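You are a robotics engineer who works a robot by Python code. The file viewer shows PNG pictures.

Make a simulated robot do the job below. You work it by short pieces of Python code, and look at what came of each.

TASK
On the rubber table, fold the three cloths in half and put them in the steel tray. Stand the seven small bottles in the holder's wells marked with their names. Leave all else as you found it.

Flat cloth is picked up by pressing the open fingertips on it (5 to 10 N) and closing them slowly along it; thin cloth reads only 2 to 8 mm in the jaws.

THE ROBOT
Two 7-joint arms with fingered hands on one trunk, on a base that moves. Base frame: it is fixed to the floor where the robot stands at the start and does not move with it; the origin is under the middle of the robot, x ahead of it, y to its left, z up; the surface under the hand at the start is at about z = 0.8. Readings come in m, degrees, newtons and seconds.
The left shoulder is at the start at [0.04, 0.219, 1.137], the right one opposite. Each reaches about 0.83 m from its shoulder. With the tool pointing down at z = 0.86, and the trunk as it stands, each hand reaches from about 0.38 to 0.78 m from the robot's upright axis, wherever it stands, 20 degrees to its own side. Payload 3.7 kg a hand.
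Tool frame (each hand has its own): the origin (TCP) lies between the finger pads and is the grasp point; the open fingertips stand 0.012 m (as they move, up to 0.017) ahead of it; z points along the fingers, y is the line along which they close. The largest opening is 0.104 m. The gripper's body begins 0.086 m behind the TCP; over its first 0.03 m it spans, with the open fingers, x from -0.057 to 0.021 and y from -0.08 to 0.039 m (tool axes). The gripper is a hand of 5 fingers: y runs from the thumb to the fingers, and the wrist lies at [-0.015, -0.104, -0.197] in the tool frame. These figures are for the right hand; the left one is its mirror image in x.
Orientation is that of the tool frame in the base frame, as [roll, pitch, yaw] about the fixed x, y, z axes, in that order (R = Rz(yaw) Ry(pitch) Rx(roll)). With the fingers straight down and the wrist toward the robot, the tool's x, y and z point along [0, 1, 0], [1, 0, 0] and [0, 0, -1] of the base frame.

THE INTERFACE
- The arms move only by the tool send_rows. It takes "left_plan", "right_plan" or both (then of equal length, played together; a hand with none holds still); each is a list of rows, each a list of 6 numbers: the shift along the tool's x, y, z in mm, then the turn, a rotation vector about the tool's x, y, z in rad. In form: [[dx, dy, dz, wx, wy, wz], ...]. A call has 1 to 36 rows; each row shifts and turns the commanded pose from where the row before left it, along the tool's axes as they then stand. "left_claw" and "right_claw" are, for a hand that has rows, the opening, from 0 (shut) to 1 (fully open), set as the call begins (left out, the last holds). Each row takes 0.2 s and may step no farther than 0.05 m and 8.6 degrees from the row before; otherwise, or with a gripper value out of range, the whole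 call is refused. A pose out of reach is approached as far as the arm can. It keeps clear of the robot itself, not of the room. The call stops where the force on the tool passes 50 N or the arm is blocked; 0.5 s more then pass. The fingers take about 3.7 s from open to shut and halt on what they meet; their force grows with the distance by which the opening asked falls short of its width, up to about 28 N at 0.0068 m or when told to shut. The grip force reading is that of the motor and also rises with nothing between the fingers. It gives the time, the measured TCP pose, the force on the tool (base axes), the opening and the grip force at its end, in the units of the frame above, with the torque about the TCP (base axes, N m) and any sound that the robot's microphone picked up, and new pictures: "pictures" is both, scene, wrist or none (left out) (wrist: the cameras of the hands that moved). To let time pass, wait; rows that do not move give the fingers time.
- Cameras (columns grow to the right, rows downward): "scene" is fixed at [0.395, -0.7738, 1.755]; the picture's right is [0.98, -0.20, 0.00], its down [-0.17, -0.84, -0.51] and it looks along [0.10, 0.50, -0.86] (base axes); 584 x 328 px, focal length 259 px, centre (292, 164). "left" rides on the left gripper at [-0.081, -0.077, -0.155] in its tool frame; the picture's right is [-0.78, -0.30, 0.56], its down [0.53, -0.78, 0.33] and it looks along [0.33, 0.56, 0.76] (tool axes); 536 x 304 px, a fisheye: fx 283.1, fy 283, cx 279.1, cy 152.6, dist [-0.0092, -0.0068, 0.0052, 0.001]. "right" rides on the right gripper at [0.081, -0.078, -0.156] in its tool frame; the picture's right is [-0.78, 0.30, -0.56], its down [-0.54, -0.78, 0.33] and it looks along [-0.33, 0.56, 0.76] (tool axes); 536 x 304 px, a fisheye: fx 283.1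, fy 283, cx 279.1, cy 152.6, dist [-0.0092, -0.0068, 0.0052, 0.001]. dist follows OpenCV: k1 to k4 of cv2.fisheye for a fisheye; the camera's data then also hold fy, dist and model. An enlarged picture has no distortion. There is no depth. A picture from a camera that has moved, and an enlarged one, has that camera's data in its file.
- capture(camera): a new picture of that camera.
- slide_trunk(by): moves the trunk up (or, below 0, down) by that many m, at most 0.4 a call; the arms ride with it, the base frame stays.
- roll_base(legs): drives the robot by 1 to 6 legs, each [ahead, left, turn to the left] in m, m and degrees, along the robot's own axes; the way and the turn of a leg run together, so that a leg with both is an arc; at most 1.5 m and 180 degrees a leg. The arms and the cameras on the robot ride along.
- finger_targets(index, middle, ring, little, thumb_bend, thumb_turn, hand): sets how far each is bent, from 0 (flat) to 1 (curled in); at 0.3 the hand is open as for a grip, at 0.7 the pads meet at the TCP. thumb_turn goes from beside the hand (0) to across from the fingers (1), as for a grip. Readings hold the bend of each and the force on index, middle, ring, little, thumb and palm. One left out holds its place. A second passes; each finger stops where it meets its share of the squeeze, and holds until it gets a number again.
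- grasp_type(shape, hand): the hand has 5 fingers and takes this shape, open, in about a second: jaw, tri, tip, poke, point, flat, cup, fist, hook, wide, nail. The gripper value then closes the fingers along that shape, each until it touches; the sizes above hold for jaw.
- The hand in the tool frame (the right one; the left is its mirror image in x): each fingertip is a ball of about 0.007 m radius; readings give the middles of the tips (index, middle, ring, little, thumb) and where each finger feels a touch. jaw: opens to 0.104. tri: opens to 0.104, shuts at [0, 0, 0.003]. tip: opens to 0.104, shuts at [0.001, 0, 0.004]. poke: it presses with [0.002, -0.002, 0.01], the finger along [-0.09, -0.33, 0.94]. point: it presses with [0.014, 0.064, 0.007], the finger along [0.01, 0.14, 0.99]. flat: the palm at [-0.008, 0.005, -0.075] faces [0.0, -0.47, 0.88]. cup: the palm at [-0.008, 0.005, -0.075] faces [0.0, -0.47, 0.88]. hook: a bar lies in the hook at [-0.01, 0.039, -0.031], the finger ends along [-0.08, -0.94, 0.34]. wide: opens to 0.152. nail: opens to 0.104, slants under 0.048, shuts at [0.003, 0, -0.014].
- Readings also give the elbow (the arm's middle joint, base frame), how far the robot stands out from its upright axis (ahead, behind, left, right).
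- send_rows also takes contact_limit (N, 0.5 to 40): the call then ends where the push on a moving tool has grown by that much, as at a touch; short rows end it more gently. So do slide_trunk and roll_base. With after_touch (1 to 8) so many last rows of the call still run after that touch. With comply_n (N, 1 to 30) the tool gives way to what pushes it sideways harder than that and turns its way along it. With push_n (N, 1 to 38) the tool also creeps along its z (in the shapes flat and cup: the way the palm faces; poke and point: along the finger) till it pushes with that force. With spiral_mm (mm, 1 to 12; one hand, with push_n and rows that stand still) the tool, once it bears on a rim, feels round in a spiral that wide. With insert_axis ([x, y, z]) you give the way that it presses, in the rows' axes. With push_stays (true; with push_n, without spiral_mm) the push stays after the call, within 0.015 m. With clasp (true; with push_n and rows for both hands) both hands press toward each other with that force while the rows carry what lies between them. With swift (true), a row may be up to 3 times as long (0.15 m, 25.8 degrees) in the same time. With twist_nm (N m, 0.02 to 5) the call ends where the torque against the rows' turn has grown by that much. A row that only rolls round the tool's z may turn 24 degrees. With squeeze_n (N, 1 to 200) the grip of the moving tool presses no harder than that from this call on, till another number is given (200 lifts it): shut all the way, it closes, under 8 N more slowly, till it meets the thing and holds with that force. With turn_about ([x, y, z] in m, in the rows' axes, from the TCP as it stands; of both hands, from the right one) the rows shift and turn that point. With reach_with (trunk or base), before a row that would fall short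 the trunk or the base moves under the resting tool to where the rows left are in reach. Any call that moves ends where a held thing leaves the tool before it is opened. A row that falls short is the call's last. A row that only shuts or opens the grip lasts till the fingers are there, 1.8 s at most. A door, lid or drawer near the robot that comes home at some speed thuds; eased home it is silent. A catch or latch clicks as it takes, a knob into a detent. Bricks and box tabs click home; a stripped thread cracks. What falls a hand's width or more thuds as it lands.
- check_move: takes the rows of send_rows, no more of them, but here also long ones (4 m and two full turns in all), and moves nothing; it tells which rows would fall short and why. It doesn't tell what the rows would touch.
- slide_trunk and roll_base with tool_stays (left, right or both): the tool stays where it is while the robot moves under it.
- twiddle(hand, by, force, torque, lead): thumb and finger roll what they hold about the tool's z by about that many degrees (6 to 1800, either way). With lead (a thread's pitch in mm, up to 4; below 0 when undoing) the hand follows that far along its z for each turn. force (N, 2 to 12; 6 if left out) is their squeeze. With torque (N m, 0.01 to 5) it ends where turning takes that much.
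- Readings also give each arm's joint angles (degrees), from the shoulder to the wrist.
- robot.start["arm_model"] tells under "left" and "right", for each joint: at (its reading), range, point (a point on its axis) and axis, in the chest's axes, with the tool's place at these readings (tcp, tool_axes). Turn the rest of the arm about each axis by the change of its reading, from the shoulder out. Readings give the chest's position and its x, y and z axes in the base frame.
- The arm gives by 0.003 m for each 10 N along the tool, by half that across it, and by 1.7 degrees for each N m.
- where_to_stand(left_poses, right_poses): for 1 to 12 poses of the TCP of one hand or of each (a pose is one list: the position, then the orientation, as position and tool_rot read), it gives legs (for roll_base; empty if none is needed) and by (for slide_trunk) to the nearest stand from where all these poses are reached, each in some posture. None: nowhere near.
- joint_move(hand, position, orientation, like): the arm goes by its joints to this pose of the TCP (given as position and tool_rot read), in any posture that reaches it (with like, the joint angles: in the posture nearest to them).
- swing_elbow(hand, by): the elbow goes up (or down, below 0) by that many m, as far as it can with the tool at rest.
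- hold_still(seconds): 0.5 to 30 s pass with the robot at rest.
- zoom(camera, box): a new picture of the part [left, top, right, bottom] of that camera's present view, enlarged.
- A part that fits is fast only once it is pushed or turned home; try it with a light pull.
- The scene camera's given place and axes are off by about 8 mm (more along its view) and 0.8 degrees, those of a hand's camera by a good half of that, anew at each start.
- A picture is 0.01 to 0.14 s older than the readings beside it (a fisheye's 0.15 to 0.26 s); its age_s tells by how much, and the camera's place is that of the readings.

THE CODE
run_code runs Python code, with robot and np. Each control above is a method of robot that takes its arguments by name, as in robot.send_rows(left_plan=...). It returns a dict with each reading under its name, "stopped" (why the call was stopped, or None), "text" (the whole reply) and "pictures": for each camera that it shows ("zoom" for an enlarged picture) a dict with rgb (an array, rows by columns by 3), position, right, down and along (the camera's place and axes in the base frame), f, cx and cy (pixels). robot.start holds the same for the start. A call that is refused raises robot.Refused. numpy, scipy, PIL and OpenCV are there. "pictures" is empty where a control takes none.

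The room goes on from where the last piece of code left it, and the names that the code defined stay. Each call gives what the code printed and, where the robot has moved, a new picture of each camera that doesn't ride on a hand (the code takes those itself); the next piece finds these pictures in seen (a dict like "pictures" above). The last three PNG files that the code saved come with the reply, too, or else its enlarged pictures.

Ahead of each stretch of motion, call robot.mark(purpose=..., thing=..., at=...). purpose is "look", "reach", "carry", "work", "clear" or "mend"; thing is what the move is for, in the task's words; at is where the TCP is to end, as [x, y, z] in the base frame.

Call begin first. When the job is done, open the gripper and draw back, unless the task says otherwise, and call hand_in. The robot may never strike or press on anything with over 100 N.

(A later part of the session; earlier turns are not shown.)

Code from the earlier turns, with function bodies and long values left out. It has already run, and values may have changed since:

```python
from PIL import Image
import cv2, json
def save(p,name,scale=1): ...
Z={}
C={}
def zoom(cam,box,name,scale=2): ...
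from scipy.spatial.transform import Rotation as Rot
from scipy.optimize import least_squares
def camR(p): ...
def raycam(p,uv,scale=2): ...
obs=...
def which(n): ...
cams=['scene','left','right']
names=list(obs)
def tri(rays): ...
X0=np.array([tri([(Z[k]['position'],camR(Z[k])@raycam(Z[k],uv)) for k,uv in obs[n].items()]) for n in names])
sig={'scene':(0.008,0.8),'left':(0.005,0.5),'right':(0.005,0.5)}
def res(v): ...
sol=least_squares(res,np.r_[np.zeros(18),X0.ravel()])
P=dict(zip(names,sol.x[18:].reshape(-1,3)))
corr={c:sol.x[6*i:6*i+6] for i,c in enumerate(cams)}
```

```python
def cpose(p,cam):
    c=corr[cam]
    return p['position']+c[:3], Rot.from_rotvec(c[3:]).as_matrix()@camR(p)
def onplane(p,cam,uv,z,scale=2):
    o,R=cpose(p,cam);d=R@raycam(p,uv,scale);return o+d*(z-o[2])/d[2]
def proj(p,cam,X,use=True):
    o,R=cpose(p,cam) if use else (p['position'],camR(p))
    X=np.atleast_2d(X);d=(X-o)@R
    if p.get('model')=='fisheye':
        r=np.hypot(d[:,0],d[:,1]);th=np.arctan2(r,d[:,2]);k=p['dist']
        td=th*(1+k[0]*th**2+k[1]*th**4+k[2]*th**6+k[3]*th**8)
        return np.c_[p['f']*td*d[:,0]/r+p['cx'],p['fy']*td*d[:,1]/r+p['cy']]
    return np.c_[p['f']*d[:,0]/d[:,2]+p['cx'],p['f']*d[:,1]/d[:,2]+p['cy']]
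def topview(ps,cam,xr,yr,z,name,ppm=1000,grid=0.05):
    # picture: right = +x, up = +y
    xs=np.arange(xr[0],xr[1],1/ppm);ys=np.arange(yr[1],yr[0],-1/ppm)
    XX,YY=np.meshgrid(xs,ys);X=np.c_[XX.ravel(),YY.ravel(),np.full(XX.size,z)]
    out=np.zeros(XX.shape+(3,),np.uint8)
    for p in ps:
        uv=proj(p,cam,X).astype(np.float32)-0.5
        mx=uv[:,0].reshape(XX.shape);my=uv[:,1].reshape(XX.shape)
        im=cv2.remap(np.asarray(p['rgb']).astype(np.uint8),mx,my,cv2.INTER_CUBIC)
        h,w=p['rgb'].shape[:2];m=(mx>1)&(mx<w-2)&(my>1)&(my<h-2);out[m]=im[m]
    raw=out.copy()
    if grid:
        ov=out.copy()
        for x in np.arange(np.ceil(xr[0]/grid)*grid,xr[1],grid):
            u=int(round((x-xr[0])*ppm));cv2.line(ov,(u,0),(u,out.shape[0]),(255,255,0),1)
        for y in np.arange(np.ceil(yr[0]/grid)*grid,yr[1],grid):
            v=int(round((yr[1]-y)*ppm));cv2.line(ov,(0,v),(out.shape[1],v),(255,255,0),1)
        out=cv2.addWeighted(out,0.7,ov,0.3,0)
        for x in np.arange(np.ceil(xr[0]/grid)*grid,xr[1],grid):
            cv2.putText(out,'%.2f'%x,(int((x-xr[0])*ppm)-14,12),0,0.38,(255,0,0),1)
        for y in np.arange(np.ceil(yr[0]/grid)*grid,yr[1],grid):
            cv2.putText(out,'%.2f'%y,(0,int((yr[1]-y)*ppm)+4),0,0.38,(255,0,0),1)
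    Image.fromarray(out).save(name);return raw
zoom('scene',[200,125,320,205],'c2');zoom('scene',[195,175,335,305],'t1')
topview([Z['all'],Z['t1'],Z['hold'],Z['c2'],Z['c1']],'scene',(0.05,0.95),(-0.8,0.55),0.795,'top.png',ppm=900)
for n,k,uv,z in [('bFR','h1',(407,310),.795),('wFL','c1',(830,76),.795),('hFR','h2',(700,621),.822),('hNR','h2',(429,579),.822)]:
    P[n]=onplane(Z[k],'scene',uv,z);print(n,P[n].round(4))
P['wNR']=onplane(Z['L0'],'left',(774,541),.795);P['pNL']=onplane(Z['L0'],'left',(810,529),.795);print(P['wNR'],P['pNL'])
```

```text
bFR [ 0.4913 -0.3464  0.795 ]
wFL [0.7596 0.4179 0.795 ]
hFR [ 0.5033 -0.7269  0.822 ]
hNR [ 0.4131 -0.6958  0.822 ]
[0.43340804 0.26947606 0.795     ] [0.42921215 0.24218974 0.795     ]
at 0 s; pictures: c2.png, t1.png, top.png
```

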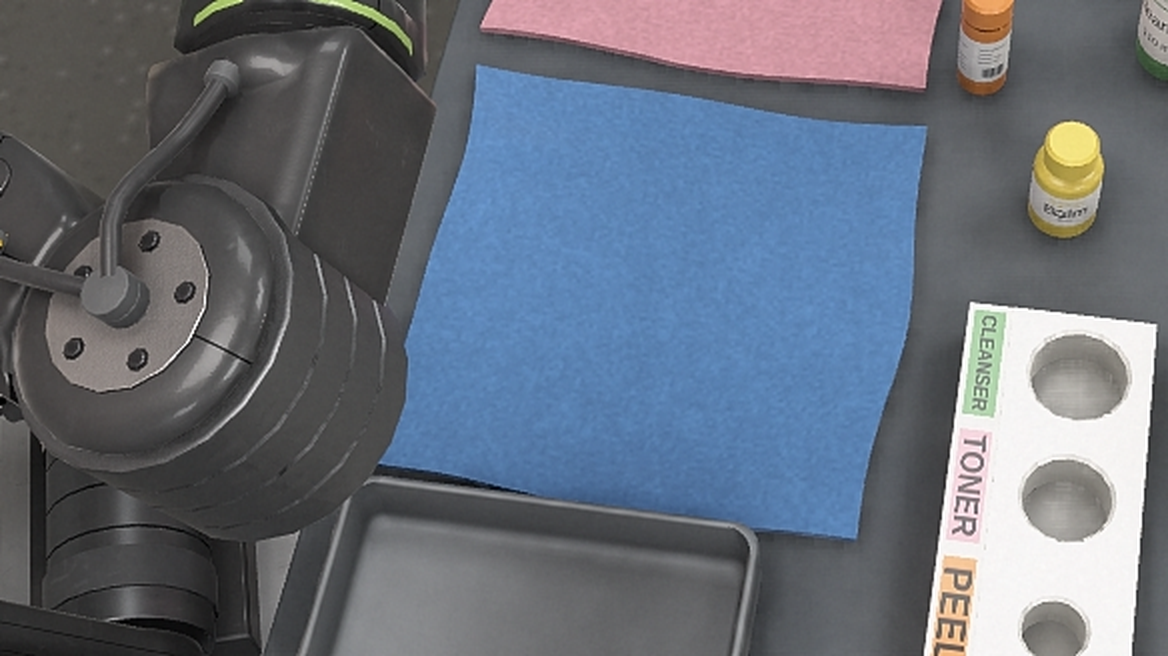

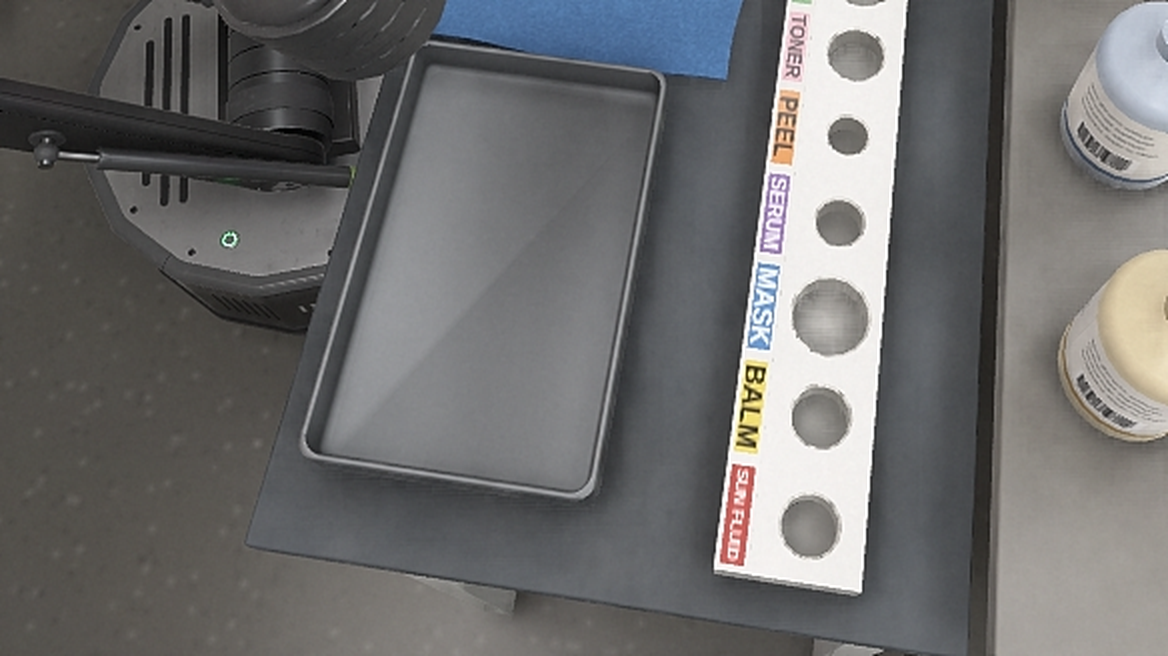

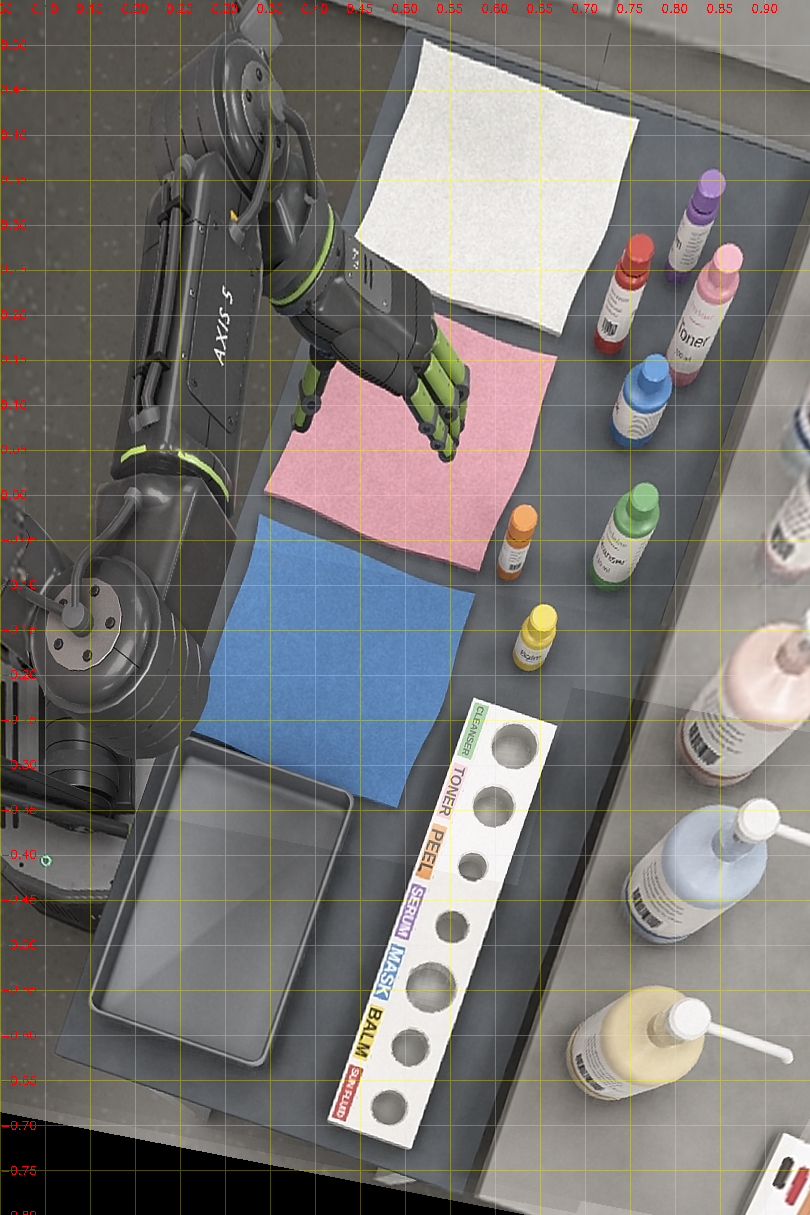

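```python
TH=np.radians(-20)
U=np.array([np.cos(TH),np.sin(TH),0]);V=np.array([-np.sin(TH),np.cos(TH),0]);EZ=np.array([0,0,1.])
def uvz(p): return np.array([p@U,p@V,p[2]])
def xyz(u,v,z): return u*U+v*V+z*EZ
def ray(k,uv,cam=None):
    o,R=cpose(Z[k],cam or which(k));return o,R@raycam(Z[k],uv)
t=tri([ray('c2',(748,530)),ray('r3',(407,935))]);print('tray corner',t,uvz(t))
for n in P: print(n,uvz(P[n]).round(4))
for uv in [(420,42),(664,76),(594,497),(303,454)]: print('tray',uvz(onplane(Z['t1'],'scene',uv,t[2])).round(3))
for uv in [(428,66),(650,95),(587,484),(322,449)]: print('trayfloor',uvz(onplane(Z['t1'],'scene',uv,0.793)).round(3))
for uv in [(246,543),(395,50),(968,640)]: print('table',uvz(onplane(Z['t1'],'scene',uv,0.791)).round(3))
for uv in [(480,33),(1097,90)]: print('table',uvz(onplane(Z['c1'],'scene',uv,0.791)).round(3))
print('leg',[uvz(onplane(Z['t1'],'scene',uv,0.0)).round(3) for uv in [(410,578),(515,612),(517,592),(815,645)]])
print('base',[uvz(onplane(Z['t1'],'scene',uv,0.2)).round(3) for uv in [(88,185),(110,235),(170,262),(240,290),(320,292)]])
print(proj(Z['c1'],'scene',C['right']['position'])*2)
print(json.dumps(robot.start['arm_model'],default=lambda a:np.round(a,4).tolist())[:3000])
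```

```text
tray corner [ 0.43756304 -0.34843907  0.82997955] [ 0.53034795 -0.17777025  0.82997955]
green [0.7112 0.1702 0.896 ]
orange [0.605  0.1354 0.8655]
yellow [0.659  0.0528 0.8554]
red [0.622  0.4127 0.8861]
pink [0.7069 0.4087 0.9064]
blue [0.6791 0.3315 0.8608]
purple [0.6682 0.5114 0.8752]
pFR [0.5754 0.1203 0.7952]
bFL [0.58   0.0943 0.7954]
pFL [0.5754 0.3731 0.7954]
wFR [0.5708 0.3991 0.7953]
hFL [ 0.7136 -0.0293  0.8228]
hNL [ 0.6187 -0.0315  0.8223]
wellC [ 0.6779 -0.0643  0.8216]
wNL [0.3164 0.653  0.7953]
pNR [0.3211 0.1221 0.7954]
bNL [0.3249 0.096  0.7954]
bFR [ 0.5801 -0.1574  0.795 ]
wFL [0.5708 0.6525 0.795 ]
hFR [ 0.7216 -0.5109  0.822 ]
hNR [ 0.6261 -0.5125  0.822 ]
wNR [0.3151 0.4015 0.795 ]
pNL [0.3205 0.3744 0.795 ]
tray [ 0.34  -0.181  0.83 ]
tray [ 0.534 -0.179  0.83 ]
tray [ 0.542 -0.484  0.83 ]
tray [ 0.346 -0.488  0.83 ]
trayfloor [ 0.341 -0.184  0.793]
trayfloor [ 0.522 -0.181  0.793]
trayfloor [ 0.532 -0.472  0.793]
trayfloor [ 0.347 -0.478  0.793]
table [ 0.314 -0.543  0.791]
table [ 0.31  -0.174  0.791]
table [ 0.795 -0.526  0.791]
table [0.293 0.663 0.791]
table [0.776 0.676 0.791]
leg [array([ 0.257, -0.507,  0.   ]), array([ 0.391, -0.523,  0.   ]), array([ 0.388, -0.501,  0.   ]), array([ 0.749, -0.501,  0.   ])]
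base [array([-0.213, -0.153,  0.2  ]), array([-0.162, -0.209,  0.2  ]), array([-0.078, -0.23 ,  0.2  ]), array([ 0.016, -0.249,  0.2  ]), array([ 0.111, -0.236,  0.2  ])]
[[276.53171099  89.81906637]]
{"left": {"at": [74.85, 55.37, -47.58, 113.63, 63.32, -96.68, 46.11], "range": [[-66.0, 170.0], [-23.0, 147.0], [-147.0, 147.0], [2.0, 144.0], [-164.0, 164.0], [-115.0, 115.0], [-172.0, 172.0]], "point": [[0.0378, 0.1501, 0.0007], [0.0378, 0.2186, 0.0008], [0.0901, 0.2969, -0.0132], [0.2272, 0.4712, -0.036], [0.2881, 0.416, 0.0132], [0.3832, 0.2737, 0.1149], [0.4168, 0.274, 0.0714]], "axis": [[0.0, -1.0, -0.0005], [0.2595, -0.0005, 0.9657], [-0.5488, -0.8229, 0.1471], [0.3445, -0.3829, -0.8571], [-0.4777, 0.7144, -0.5112], [-0.5674, -0.6952, -0.4413], [-0.6105, -0.0045, 0.792]], "slides": [false, false, false, false, false, false, false], "tcp": [0.4899, 0.2596, -0.0812], "tool_axes": [[-0.0049, 1.0, 0.0019], [0.9999, 0.0049, 0.011], [0.011, 0.0019, -0.9999]]}, "right": {"at": [104.91, 45.23, -85.0, 124.73, 71.39, -89.58, 78.81], "range": [[-66.0, 170.0], [-23.0, 147.0], [-147.0, 147.0], [2.0, 144.0], [-164.0, 164.0], [-115.0, 115.0], [-172.0, 172.0]], "point": [[0.0378, -0.1512, 0.0006], [0.0378, -0.2197, 0.0006], [0.1026, -0.2873, 0.0179], [0.2668, -0.4309, 0.0637], [0.3001, -0.3427, 0.0807], [0.331, -0.1474, 0.1038], [0.3641, -0.147, 0.0599]], "axis": [[0.0, -1.0, -0.0005], [0.2592, 0.0005, -0.9658], [0.6801, -0.7101, 0.1822], [-0.318, -0.0619, 0.9461], [0.1554, 0.981, 0.1164], [0.7849, -0.1941, 0.5885], [0.601, 0.0071, -0.7992]], "slides": [false, false, false, false, false, false, false], "tcp": [0.4352, -0.1308, -0.0934], "tool_axes": [[-0.0042, 1.0, 0.0057], [1.0, 0.0042, -0.001], [-0.001, 0.0057, -1.0]]}}
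at 0 s; pictures: none, as the robot has not moved
```

```python
S0=robot.start['pictures']['scene']
for uv in [(103,45),(60,130),(0,225)]: print('counter',[uvz(onplane(S0,'scene',uv,z,1)).round(2) for z in (0.8,0.9)])
for uv in [(180,40),(350,52),(500,62)]: print('cabinet foot',uvz(onplane(S0,'scene',uv,0,1)).round(2))
for uv in [(60,310),(110,250)]: print('counter foot',uvz(onplane(S0,'scene',uv,0,1)).round(2))
ST=dict(robot.start)
def upd(r):
    ST.update({k:v for k,v in r.items() if k not in('pictures',)});return r
def pose(h): return np.array(ST[h+'_position'],float),Rot.from_euler('xyz',ST[h+'_tool_rot'],degrees=True).as_matrix()
def ori(yaw=0,tilt=0,roll=0,th=None):
    th=TH if th is None else th
    R0=np.array([[0,1,0],[1,0,0],[0,0,-1.]]).T
    return Rot.from_euler('z',th+np.radians(yaw)).as_matrix()@Rot.from_euler('y',-np.radians(tilt)).as_matrix()@Rot.from_euler('x',np.radians(roll)).as_matrix()@R0
print(ori(0,20,0,0)[:,2],ori(0,0,10,0)[:,2])
def torows(p,R,poses):
    rows=[]
    for q,Q in poses:
        rows.append(list(map(float,np.r_[R.T@(q-p)*1000,Rot.from_matrix(R.T@Q).as_rotvec()])));p,R=q,Q
    return rows
def chk(L=None,Rr=None):
    kw={}
    if L: kw['left_plan']=torows(*pose('left'),L)
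    if Rr: kw['right_plan']=torows(*pose('right'),Rr)
    r=robot.check_move(**kw);return r['text']
for sep,yw,rl in [(0.085,10,4),(0.095,10,4),(0.095,15,5)]:
  for vc in (0.12,):
    L=[(np.array([0.54,vc+sep,0.95]),ori(-yw,0,-rl,0)),(np.array([0.54,vc+sep,0.805]),ori(-yw,0,-rl,0)),(np.array([0.54,vc+sep,0.97]),ori(-yw,0,-rl,0)),(np.array([0.60,-0.18+sep,0.97]),ori(-yw,10,-rl,0)),(np.array([0.48,-0.18+sep,0.83]),ori(-yw,25,-rl,0))]
    Rr=[(p-np.array([0,2*sep,0]),ori(yw,t,rl,0)) for (p,_),t in zip(L,[0,0,0,10,25])]
    print(sep,yw,rl,vc,chk(L,Rr))
```

```text
counter [array([-0.65,  0.58,  0.8 ]), array([-0.52,  0.46,  0.9 ])]
counter [array([-0.52, -0.03,  0.8 ]), array([-0.4 , -0.09,  0.9 ])]
counter [array([-0.47, -0.47,  0.8 ]), array([-0.36, -0.48,  0.9 ])]
cabinet foot [-0.96  1.79  0.  ]
cabinet foot [0.88 1.89 0.  ]
cabinet foot [2.42 1.99 0.  ]
counter foot [-0.7  -0.77  0.  ]
counter foot [-0.58 -0.4   0.  ]
[ 0.34202014  0.         -0.93969262] [ 0.          0.17364818 -0.98480775]
0.085 10 4 0.12 every row is in reach
left fingertips at the last pose, as now bent (base frame): [[0.531, -0.111, 0.854], [0.536, -0.095, 0.852], [0.538, -0.078, 0.855], [0.531, -0.06, 0.87], [0.427, -0.087, 0.804]]
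right fingertips at the last pose, as now bent (base frame): [[0.531, -0.25, 0.853], [0.536, -0.266, 0.852], [0.537, -0.283, 0.854], [0.531, -0.301, 0.87], [0.427, -0.274, 0.804]]
0.095 10 4 0.12 every row is in reach
left fingertips at the last pose, as now bent (base frame): [[0.531, -0.101, 0.854], [0.535, -0.085, 0.852], [0.538, -0.068, 0.855], [0.531, -0.05, 0.87], [0.427, -0.077, 0.804]]
right fingertips at the last pose, as now bent (base frame): [[0.531, -0.26, 0.853], [0.535, -0.276, 0.852], [0.537, -0.293, 0.854], [0.531, -0.311, 0.87], [0.427, -0.284, 0.804]]
0.095 15 5 0.12 every row is in reach
left fingertips at the last pose, as now bent (base frame): [[0.529, -0.106, 0.854], [0.535, -0.09, 0.852], [0.54, -0.073, 0.855], [0.534, -0.054, 0.869], [0.428, -0.072, 0.805]]
right fingertips at the last pose, as now bent (base frame): [[0.529, -0.255, 0.853], [0.535, -0.271, 0.852], [0.539, -0.288, 0.854], [0.534, -0.307, 0.869], [0.428, -0.289, 0.804]]
at 0 s; pictures: scene
```

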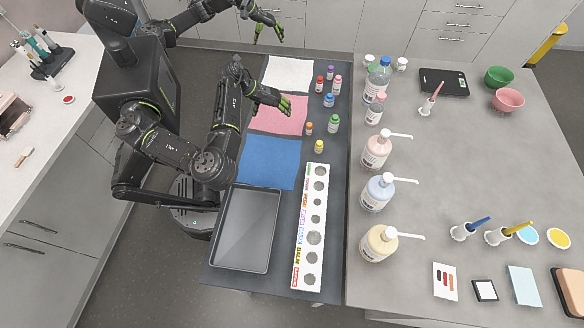

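```python
zoom('scene',[0,100,230,328],'k1');zoom('scene',[0,0,200,150],'k2')
print(Z['k1']['cx'],Z['k1']['cy'],Z['k1']['f'])
```

```text
420.1 92.1 373.1
at 0 s; pictures: k1.png, k2.png
```

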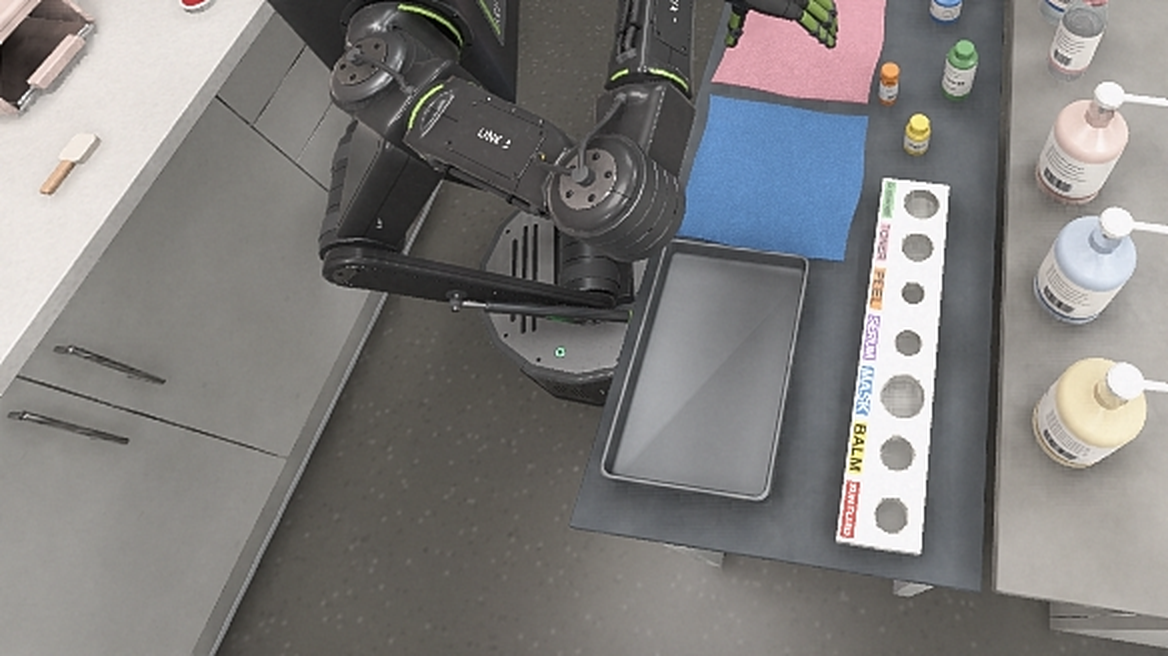

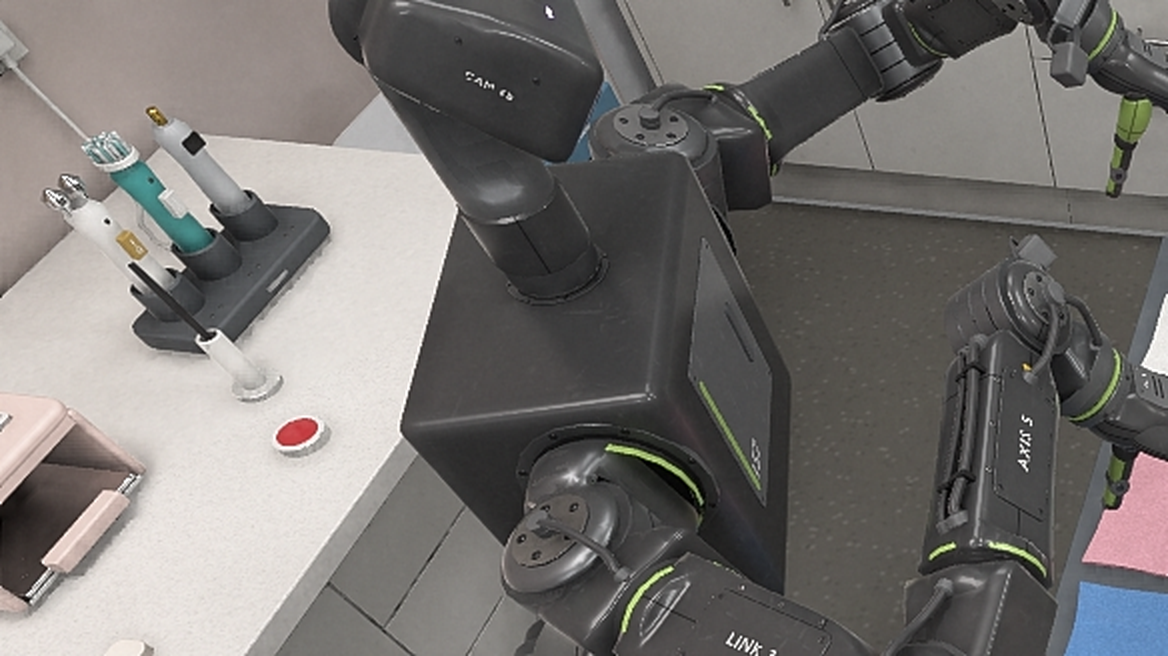

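```python
for uv in [(212,656),(300,472),(388,296),(445,180)]: print('foot',uvz(onplane(Z['k1'],'scene',uv,0.0)).round(3))
for uv in [(195,650),(288,457),(365,295)]: print('door bottom',[uvz(onplane(Z['k1'],'scene',uv,z)).round(3) for z in (0.08,0.12)])
for uv in [(0,360),(265,0)]: print('top',[uvz(onplane(Z['k1'],'scene',uv,z)).round(3) for z in (0.75,0.8,0.85,0.9)])
print('knee',[onplane(Z['k1'],'scene',(335,268),z).round(3) for z in (0.5,0.55,0.6,0.65)])
print('scene cam',uvz(S0['position']))
```

```text
foot [-0.567 -0.836  0.   ]
foot [-0.574 -0.49   0.   ]
foot [-0.574 -0.069  0.   ]
foot [-0.576  0.272 -0.   ]
door bottom [array([-0.549, -0.821,  0.08 ]), array([-0.521, -0.816,  0.12 ])]
door bottom [array([-0.56, -0.47,  0.08]), array([-0.531, -0.473,  0.12 ])]
door bottom [array([-0.573, -0.1  ,  0.08 ]), array([-0.544, -0.112,  0.12 ])]
top [array([-0.53 , -0.465,  0.75 ]), array([-0.472, -0.471,  0.8  ]), array([-0.413, -0.478,  0.85 ]), array([-0.355, -0.484,  0.9  ])]
top [array([-0.537,  0.207,  0.75 ]), array([-0.478,  0.167,  0.8  ]), array([-0.42 ,  0.127,  0.85 ]), array([-0.361,  0.087,  0.9  ])]
knee [array([-0.39 , -0.054,  0.5  ]), array([-0.358, -0.083,  0.55 ]), array([-0.327, -0.112,  0.6  ]), array([-0.296, -0.141,  0.65 ])]
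scene cam [ 0.63583377 -0.59203619  1.755     ]
at 0 s; pictures: none, as the robot has not moved
```

```python
from scipy.spatial.transform import Slerp
from scipy.ndimage import gaussian_filter1d
def path(ways,step=0.036,astep=6.5,blend=0.025,ease=2):
    """ways: {hand:[(p,R),...]} incl. start; equal counts. -> {hand:[(p,R)...]} without start"""
    hs=list(ways);n=len(ways[hs[0]]);seg=[]
    for i in range(n-1):
        c=1e-4
        for h in hs:
            (p,R),(q,Q)=ways[h][i],ways[h][i+1]
            c=max(c,np.linalg.norm(q-p)/step,np.degrees(Rot.from_matrix(R.T@Q).magnitude())/astep)
        seg.append(c)
    S=np.r_[0,np.cumsum(seg)];T=S[-1];ds=0.02;m=int(np.ceil(T/ds))+1;s=np.linspace(0,T,m)
    N=max(1,int(np.ceil(T+ (ease if T>1.5 else ease*T/1.5))))
    e=min(ease,N/2.);t=np.linspace(0,N,2001)
    vel=np.minimum(1,np.minimum(t,N-t)/e+0.0) if e>0 else np.ones_like(t)
    cum=np.r_[0,np.cumsum((vel[1:]+vel[:-1])/2)];cum=cum/cum[-1]*T
    sk=np.interp(np.arange(1,N+1),t,cum);out={}
    for h in hs:
        Ps=np.array([w[0] for w in ways[h]]);pp=np.c_[[np.interp(s,S,Ps[:,k]) for k in range(3)]].T
        sg=blend/step/ds
        if n>2 and sg>0:
            k=min(int(4*sg),m-1);ext=np.r_[2*pp[0]-pp[k:0:-1],pp,2*pp[-1]-pp[-2:-k-2:-1]]
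            pp=gaussian_filter1d(ext,min(sg,k/4),axis=0)[k:k+m]
        sl=Slerp(S,Rot.from_matrix([w[1] for w in ways[h]]))
        out[h]=[(np.array([np.interp(a,s,pp[:,k]) for k in range(3)]),sl(min(a,T)).as_matrix()) for a in sk]
    return out
def brief(r):
    o='t=%.1f stopped=%s'%(r['clock'],r['stopped'])
    for h in('left','right'):
        o+='\n %s uvz=%s rot=%s F(uvz)=%s w=%.4f g=%.1f ff=%s'%(h,uvz(np.array(r[h+'_position'])).round(4),r[h+'_tool_rot'],uvz(np.array(r[h+'_contact_force'])).round(1),r[h+'_width'],r[h+'_grip_force'],r[h+'_finger forces'])
    return o
def go(left=None,right=None,step=0.036,blend=0.025,ease=2,astep=6.5,dry=False,still=0,**kw):
    ways={h:[pose(h)]+list(w) for h,w in(('left',left),('right',right)) if w}
    pl=path(ways,step,astep,blend,ease)
    plans={h+'_plan':torows(*pose(h),pl[h])+[[0.]*6]*still for h in pl}
    n=len(list(plans.values())[0])
    if dry: return n,robot.check_move(**{k:v[:36] for k,v in plans.items()})['text']
    for i in range(0,n,36):
        r=upd(robot.send_rows(**{k:v[i:i+36] for k,v in plans.items()},**kw))
        if r['stopped']:break
    print(brief(r))
    if 'short' in r['text'] or 'sound' in r['text']: print([l for l in r['text'].split('\n') if 'short' in l or 'sound' in l])
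    return r
def baseuv():
    x,y,hd=ST['robot x, y, heading'];return uvz(np.array([x,y,0]))[:2],hd
def leg_to(u,v,hd=-20.):
    x,y,h0=ST['robot x, y, heading'];t=xyz(u,v,0)[:2]-np.array([x,y]);a=np.radians(h0)
    d=np.array([[np.cos(a),np.sin(a)],[-np.sin(a),np.cos(a)]])@t;th=np.radians(hd-h0)
    if abs(th)>1e-3:
        M=np.array([[np.sin(th),-(1-np.cos(th))],[1-np.cos(th),np.sin(th)]])/th;d=np.linalg.solve(M,d)
    return [float(d[0]),float(d[1]),float(hd-h0)]
sep,yw,rl=0.088,10,4
for ub in (-0.03,):
  for vc in (0.14,):
    pts=[(0.452-ub,vc,0.95,0),(0.452-ub,vc,0.805,0),(0.452-ub,vc,0.99,0),(0.52-ub,vc-0.302,0.99,10),(0.50-ub,vc-0.302,0.9,10),(0.39-ub,vc-0.302,0.82,10),(0.39-ub,vc-0.302,0.95,0)]
    L=[(np.array([a,b+sep,c]),ori(-yw,t,-rl,0)) for a,b,c,t in pts];Rr=[(np.array([a,b-sep,c]),ori(yw,t,rl,0)) for a,b,c,t in pts]
    print(chk(L,Rr))
print(leg_to(-0.03,-0.17))
```

```text
every row is in reach
left fingertips at the last pose, as now bent (base frame): [[0.475, -0.091, 0.949], [0.479, -0.074, 0.946], [0.483, -0.057, 0.949], [0.483, -0.041, 0.967], [0.361, -0.064, 0.949]]
right fingertips at the last pose, as now bent (base frame): [[0.475, -0.234, 0.949], [0.479, -0.251, 0.946], [0.482, -0.268, 0.949], [0.483, -0.284, 0.967], [0.361, -0.261, 0.949]]
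[-0.05777488796006036, -0.16411461680136433, -19.8]
at 0 s; pictures: scene
```

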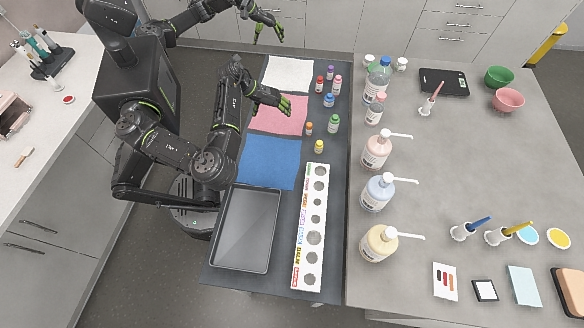

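```python
def mark(purpose,thing,at): robot.mark(purpose=purpose,thing=thing,at=[float(a) for a in at])
mark('reach','blue cloth',xyz(0.452,-0.031,0.805))
r=upd(robot.roll_base(legs=[leg_to(-0.03,-0.17)]));print(r['text']);print(brief(r),baseuv())
```

```text
clock: 2.0
left_position: [0.4671, -0.0762, 1.0537]
left_tool_rot: [179.6, -0.1, 70.3]
left_contact_force: [0.2, -0.2, 0.2]
left_wrist_torque: [0.03, 0.05, 0.01]
left_width: 0.1037
left_grip_force: 0.0
left_shape: jaw
left_bend: [0.3, 0.3, 0.3, 0.3, 0.3, 0.97]
left_finger forces: [0.1, 0.1, 0.1, 0.0, 0.0, 0.1]
left_fingertips: [[-0.0063, 0.0586, 0.0032], [0.011, 0.0588, 0.0046], [0.0284, 0.0596, 0.0001], [0.0426, 0.0567, -0.0197], [0.0, -0.0589, 0.0017]]
left_joint angles: [74.9, 55.3, -47.6, 113.6, 63.4, -96.7, 46.1]
left_elbow: [0.2919, 0.214, 1.0999]
right_position: [0.2824, -0.4245, 1.0415]
right_tool_rot: [-179.7, -0.3, 70.2]
right_contact_force: [0.0, 0.3, -0.2]
right_wrist_torque: [-0.06, -0.02, -0.02]
right_width: 0.1037
right_grip_force: 0.1
right_shape: jaw
right_bend: [0.3, 0.3, 0.3, 0.3, 0.3, 0.97]
right_finger forces: [0.1, 0.0, 0.0, 0.0, 0.0, 0.0]
right_fingertips: [[0.006, 0.0589, 0.0033], [-0.0116, 0.0596, 0.0042], [-0.0285, 0.0594, -0.0008], [-0.0436, 0.0573, -0.0191], [0.0001, -0.0587, 0.0027]]
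right_joint angles: [104.9, 45.3, -85.0, 124.7, 71.5, -89.6, 78.8]
right_elbow: [0.0208, -0.6479, 1.2]
trunk travel left (down, up): [-0.374, 0.097]
robot x, y, heading: [-0.0825, -0.1498, -20.1]
stands out: [0.57, 0.36, 0.55, 0.5]
chest position: [-0.0837, -0.1523, 1.1366]
chest axes: [[0.9398, -0.3417, -0.0014], [0.3417, 0.9398, 0.0007], [0.0011, -0.0012, 1.0]]
t=2.0 stopped=None
 left uvz=[0.465  0.0882 1.0537] rot=[179.6, -0.1, 70.3] F(uvz)=[ 0.3 -0.1  0.2] w=0.1037 g=0.0 ff=[0.1, 0.1, 0.1, 0.0, 0.0, 0.1]
 right uvz=[ 0.4106 -0.3023  1.0415] rot=[-179.7, -0.3, 70.2] F(uvz)=[-0.1  0.3 -0.2] w=0.1037 g=0.1 ff=[0.1, 0.0, 0.0, 0.0, 0.0, 0.0] (array([-0.02629002, -0.16898262]), -20.1)
at 2 s; pictures: scene
```

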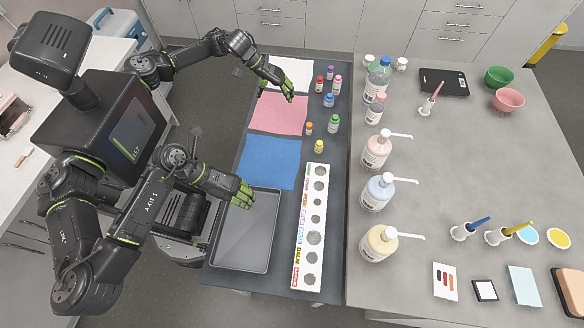

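```python
TP={}  # tool pose at which a hand picture was taken
for k in ['L0','l1','l2']: TP[k]=(np.array(robot.start['left_position']),Rot.from_euler('xyz',robot.start['left_tool_rot'],degrees=True).as_matrix())
for k in ['R0','r1','r2','r3']: TP[k]=(np.array(robot.start['right_position']),Rot.from_euler('xyz',robot.start['right_tool_rot'],degrees=True).as_matrix())
def cap(cam,name,scale=2):
    r=robot.capture(camera=cam);Z[name]=r['pictures'][cam];save(Z[name],name+'.png',scale)
    if cam!='scene':TP[name]=pose(cam)
    return Z[name]
_zoom=zoom
def zoom(cam,box,name,scale=2):
    z=_zoom(cam,box,name,scale)
    if cam!='scene':TP[name]=pose(cam)
    return z
cap('left','L1');cap('right','R1');zoom('scene',[215,120,325,205],'c3')
```

```text
at 2 s; pictures: L1.png, R1.png, c3.png
```

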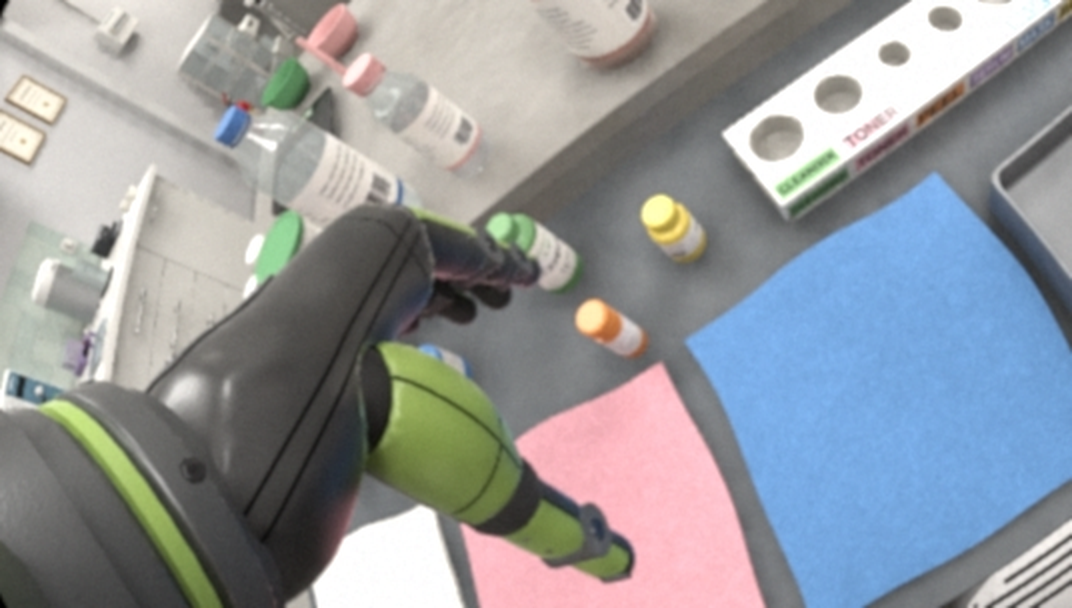

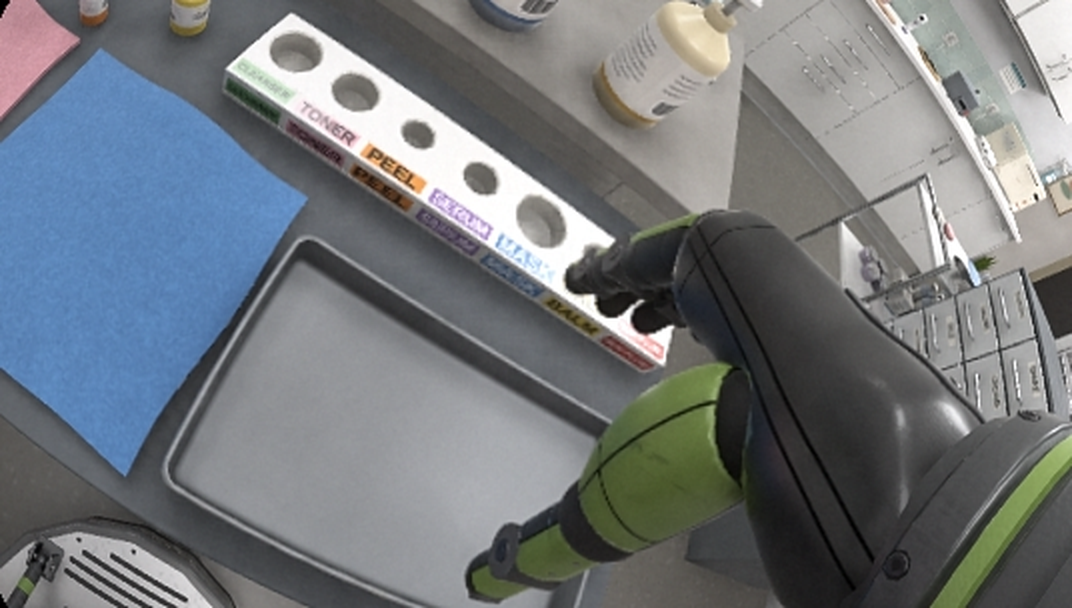

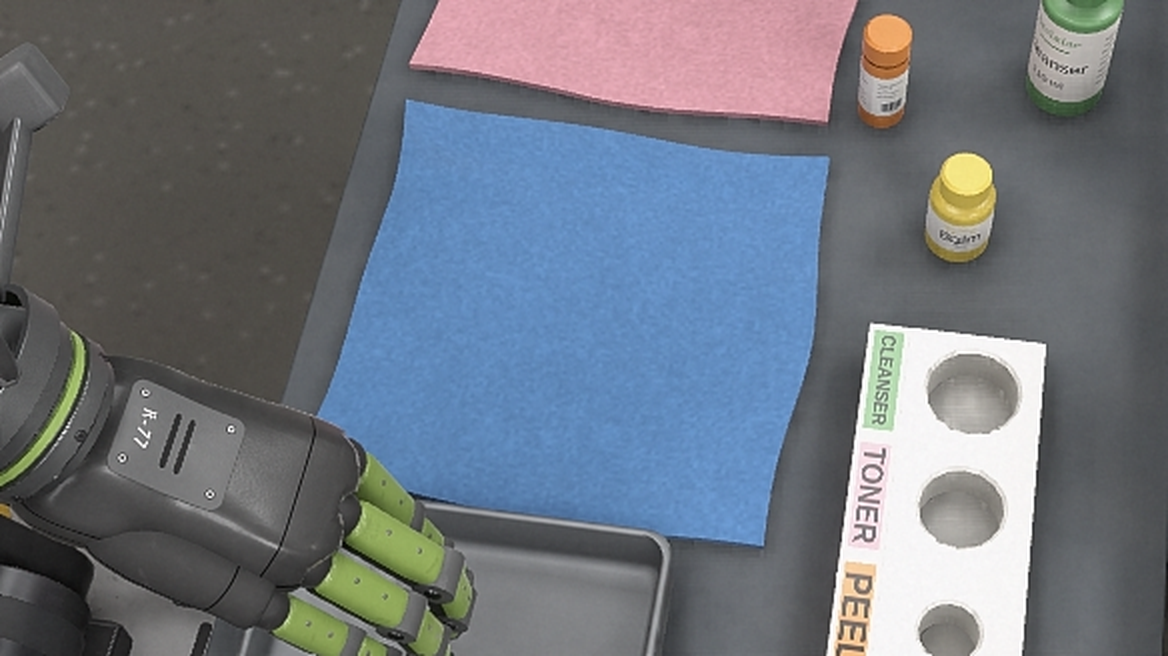

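```python
zoom('right',[100,0,230,100],'r4');zoom('right',[195,60,345,195],'r5');zoom('left',[280,15,490,200],'l3')
```

```text
at 2 s; pictures: r4.png, r5.png, l3.png
```

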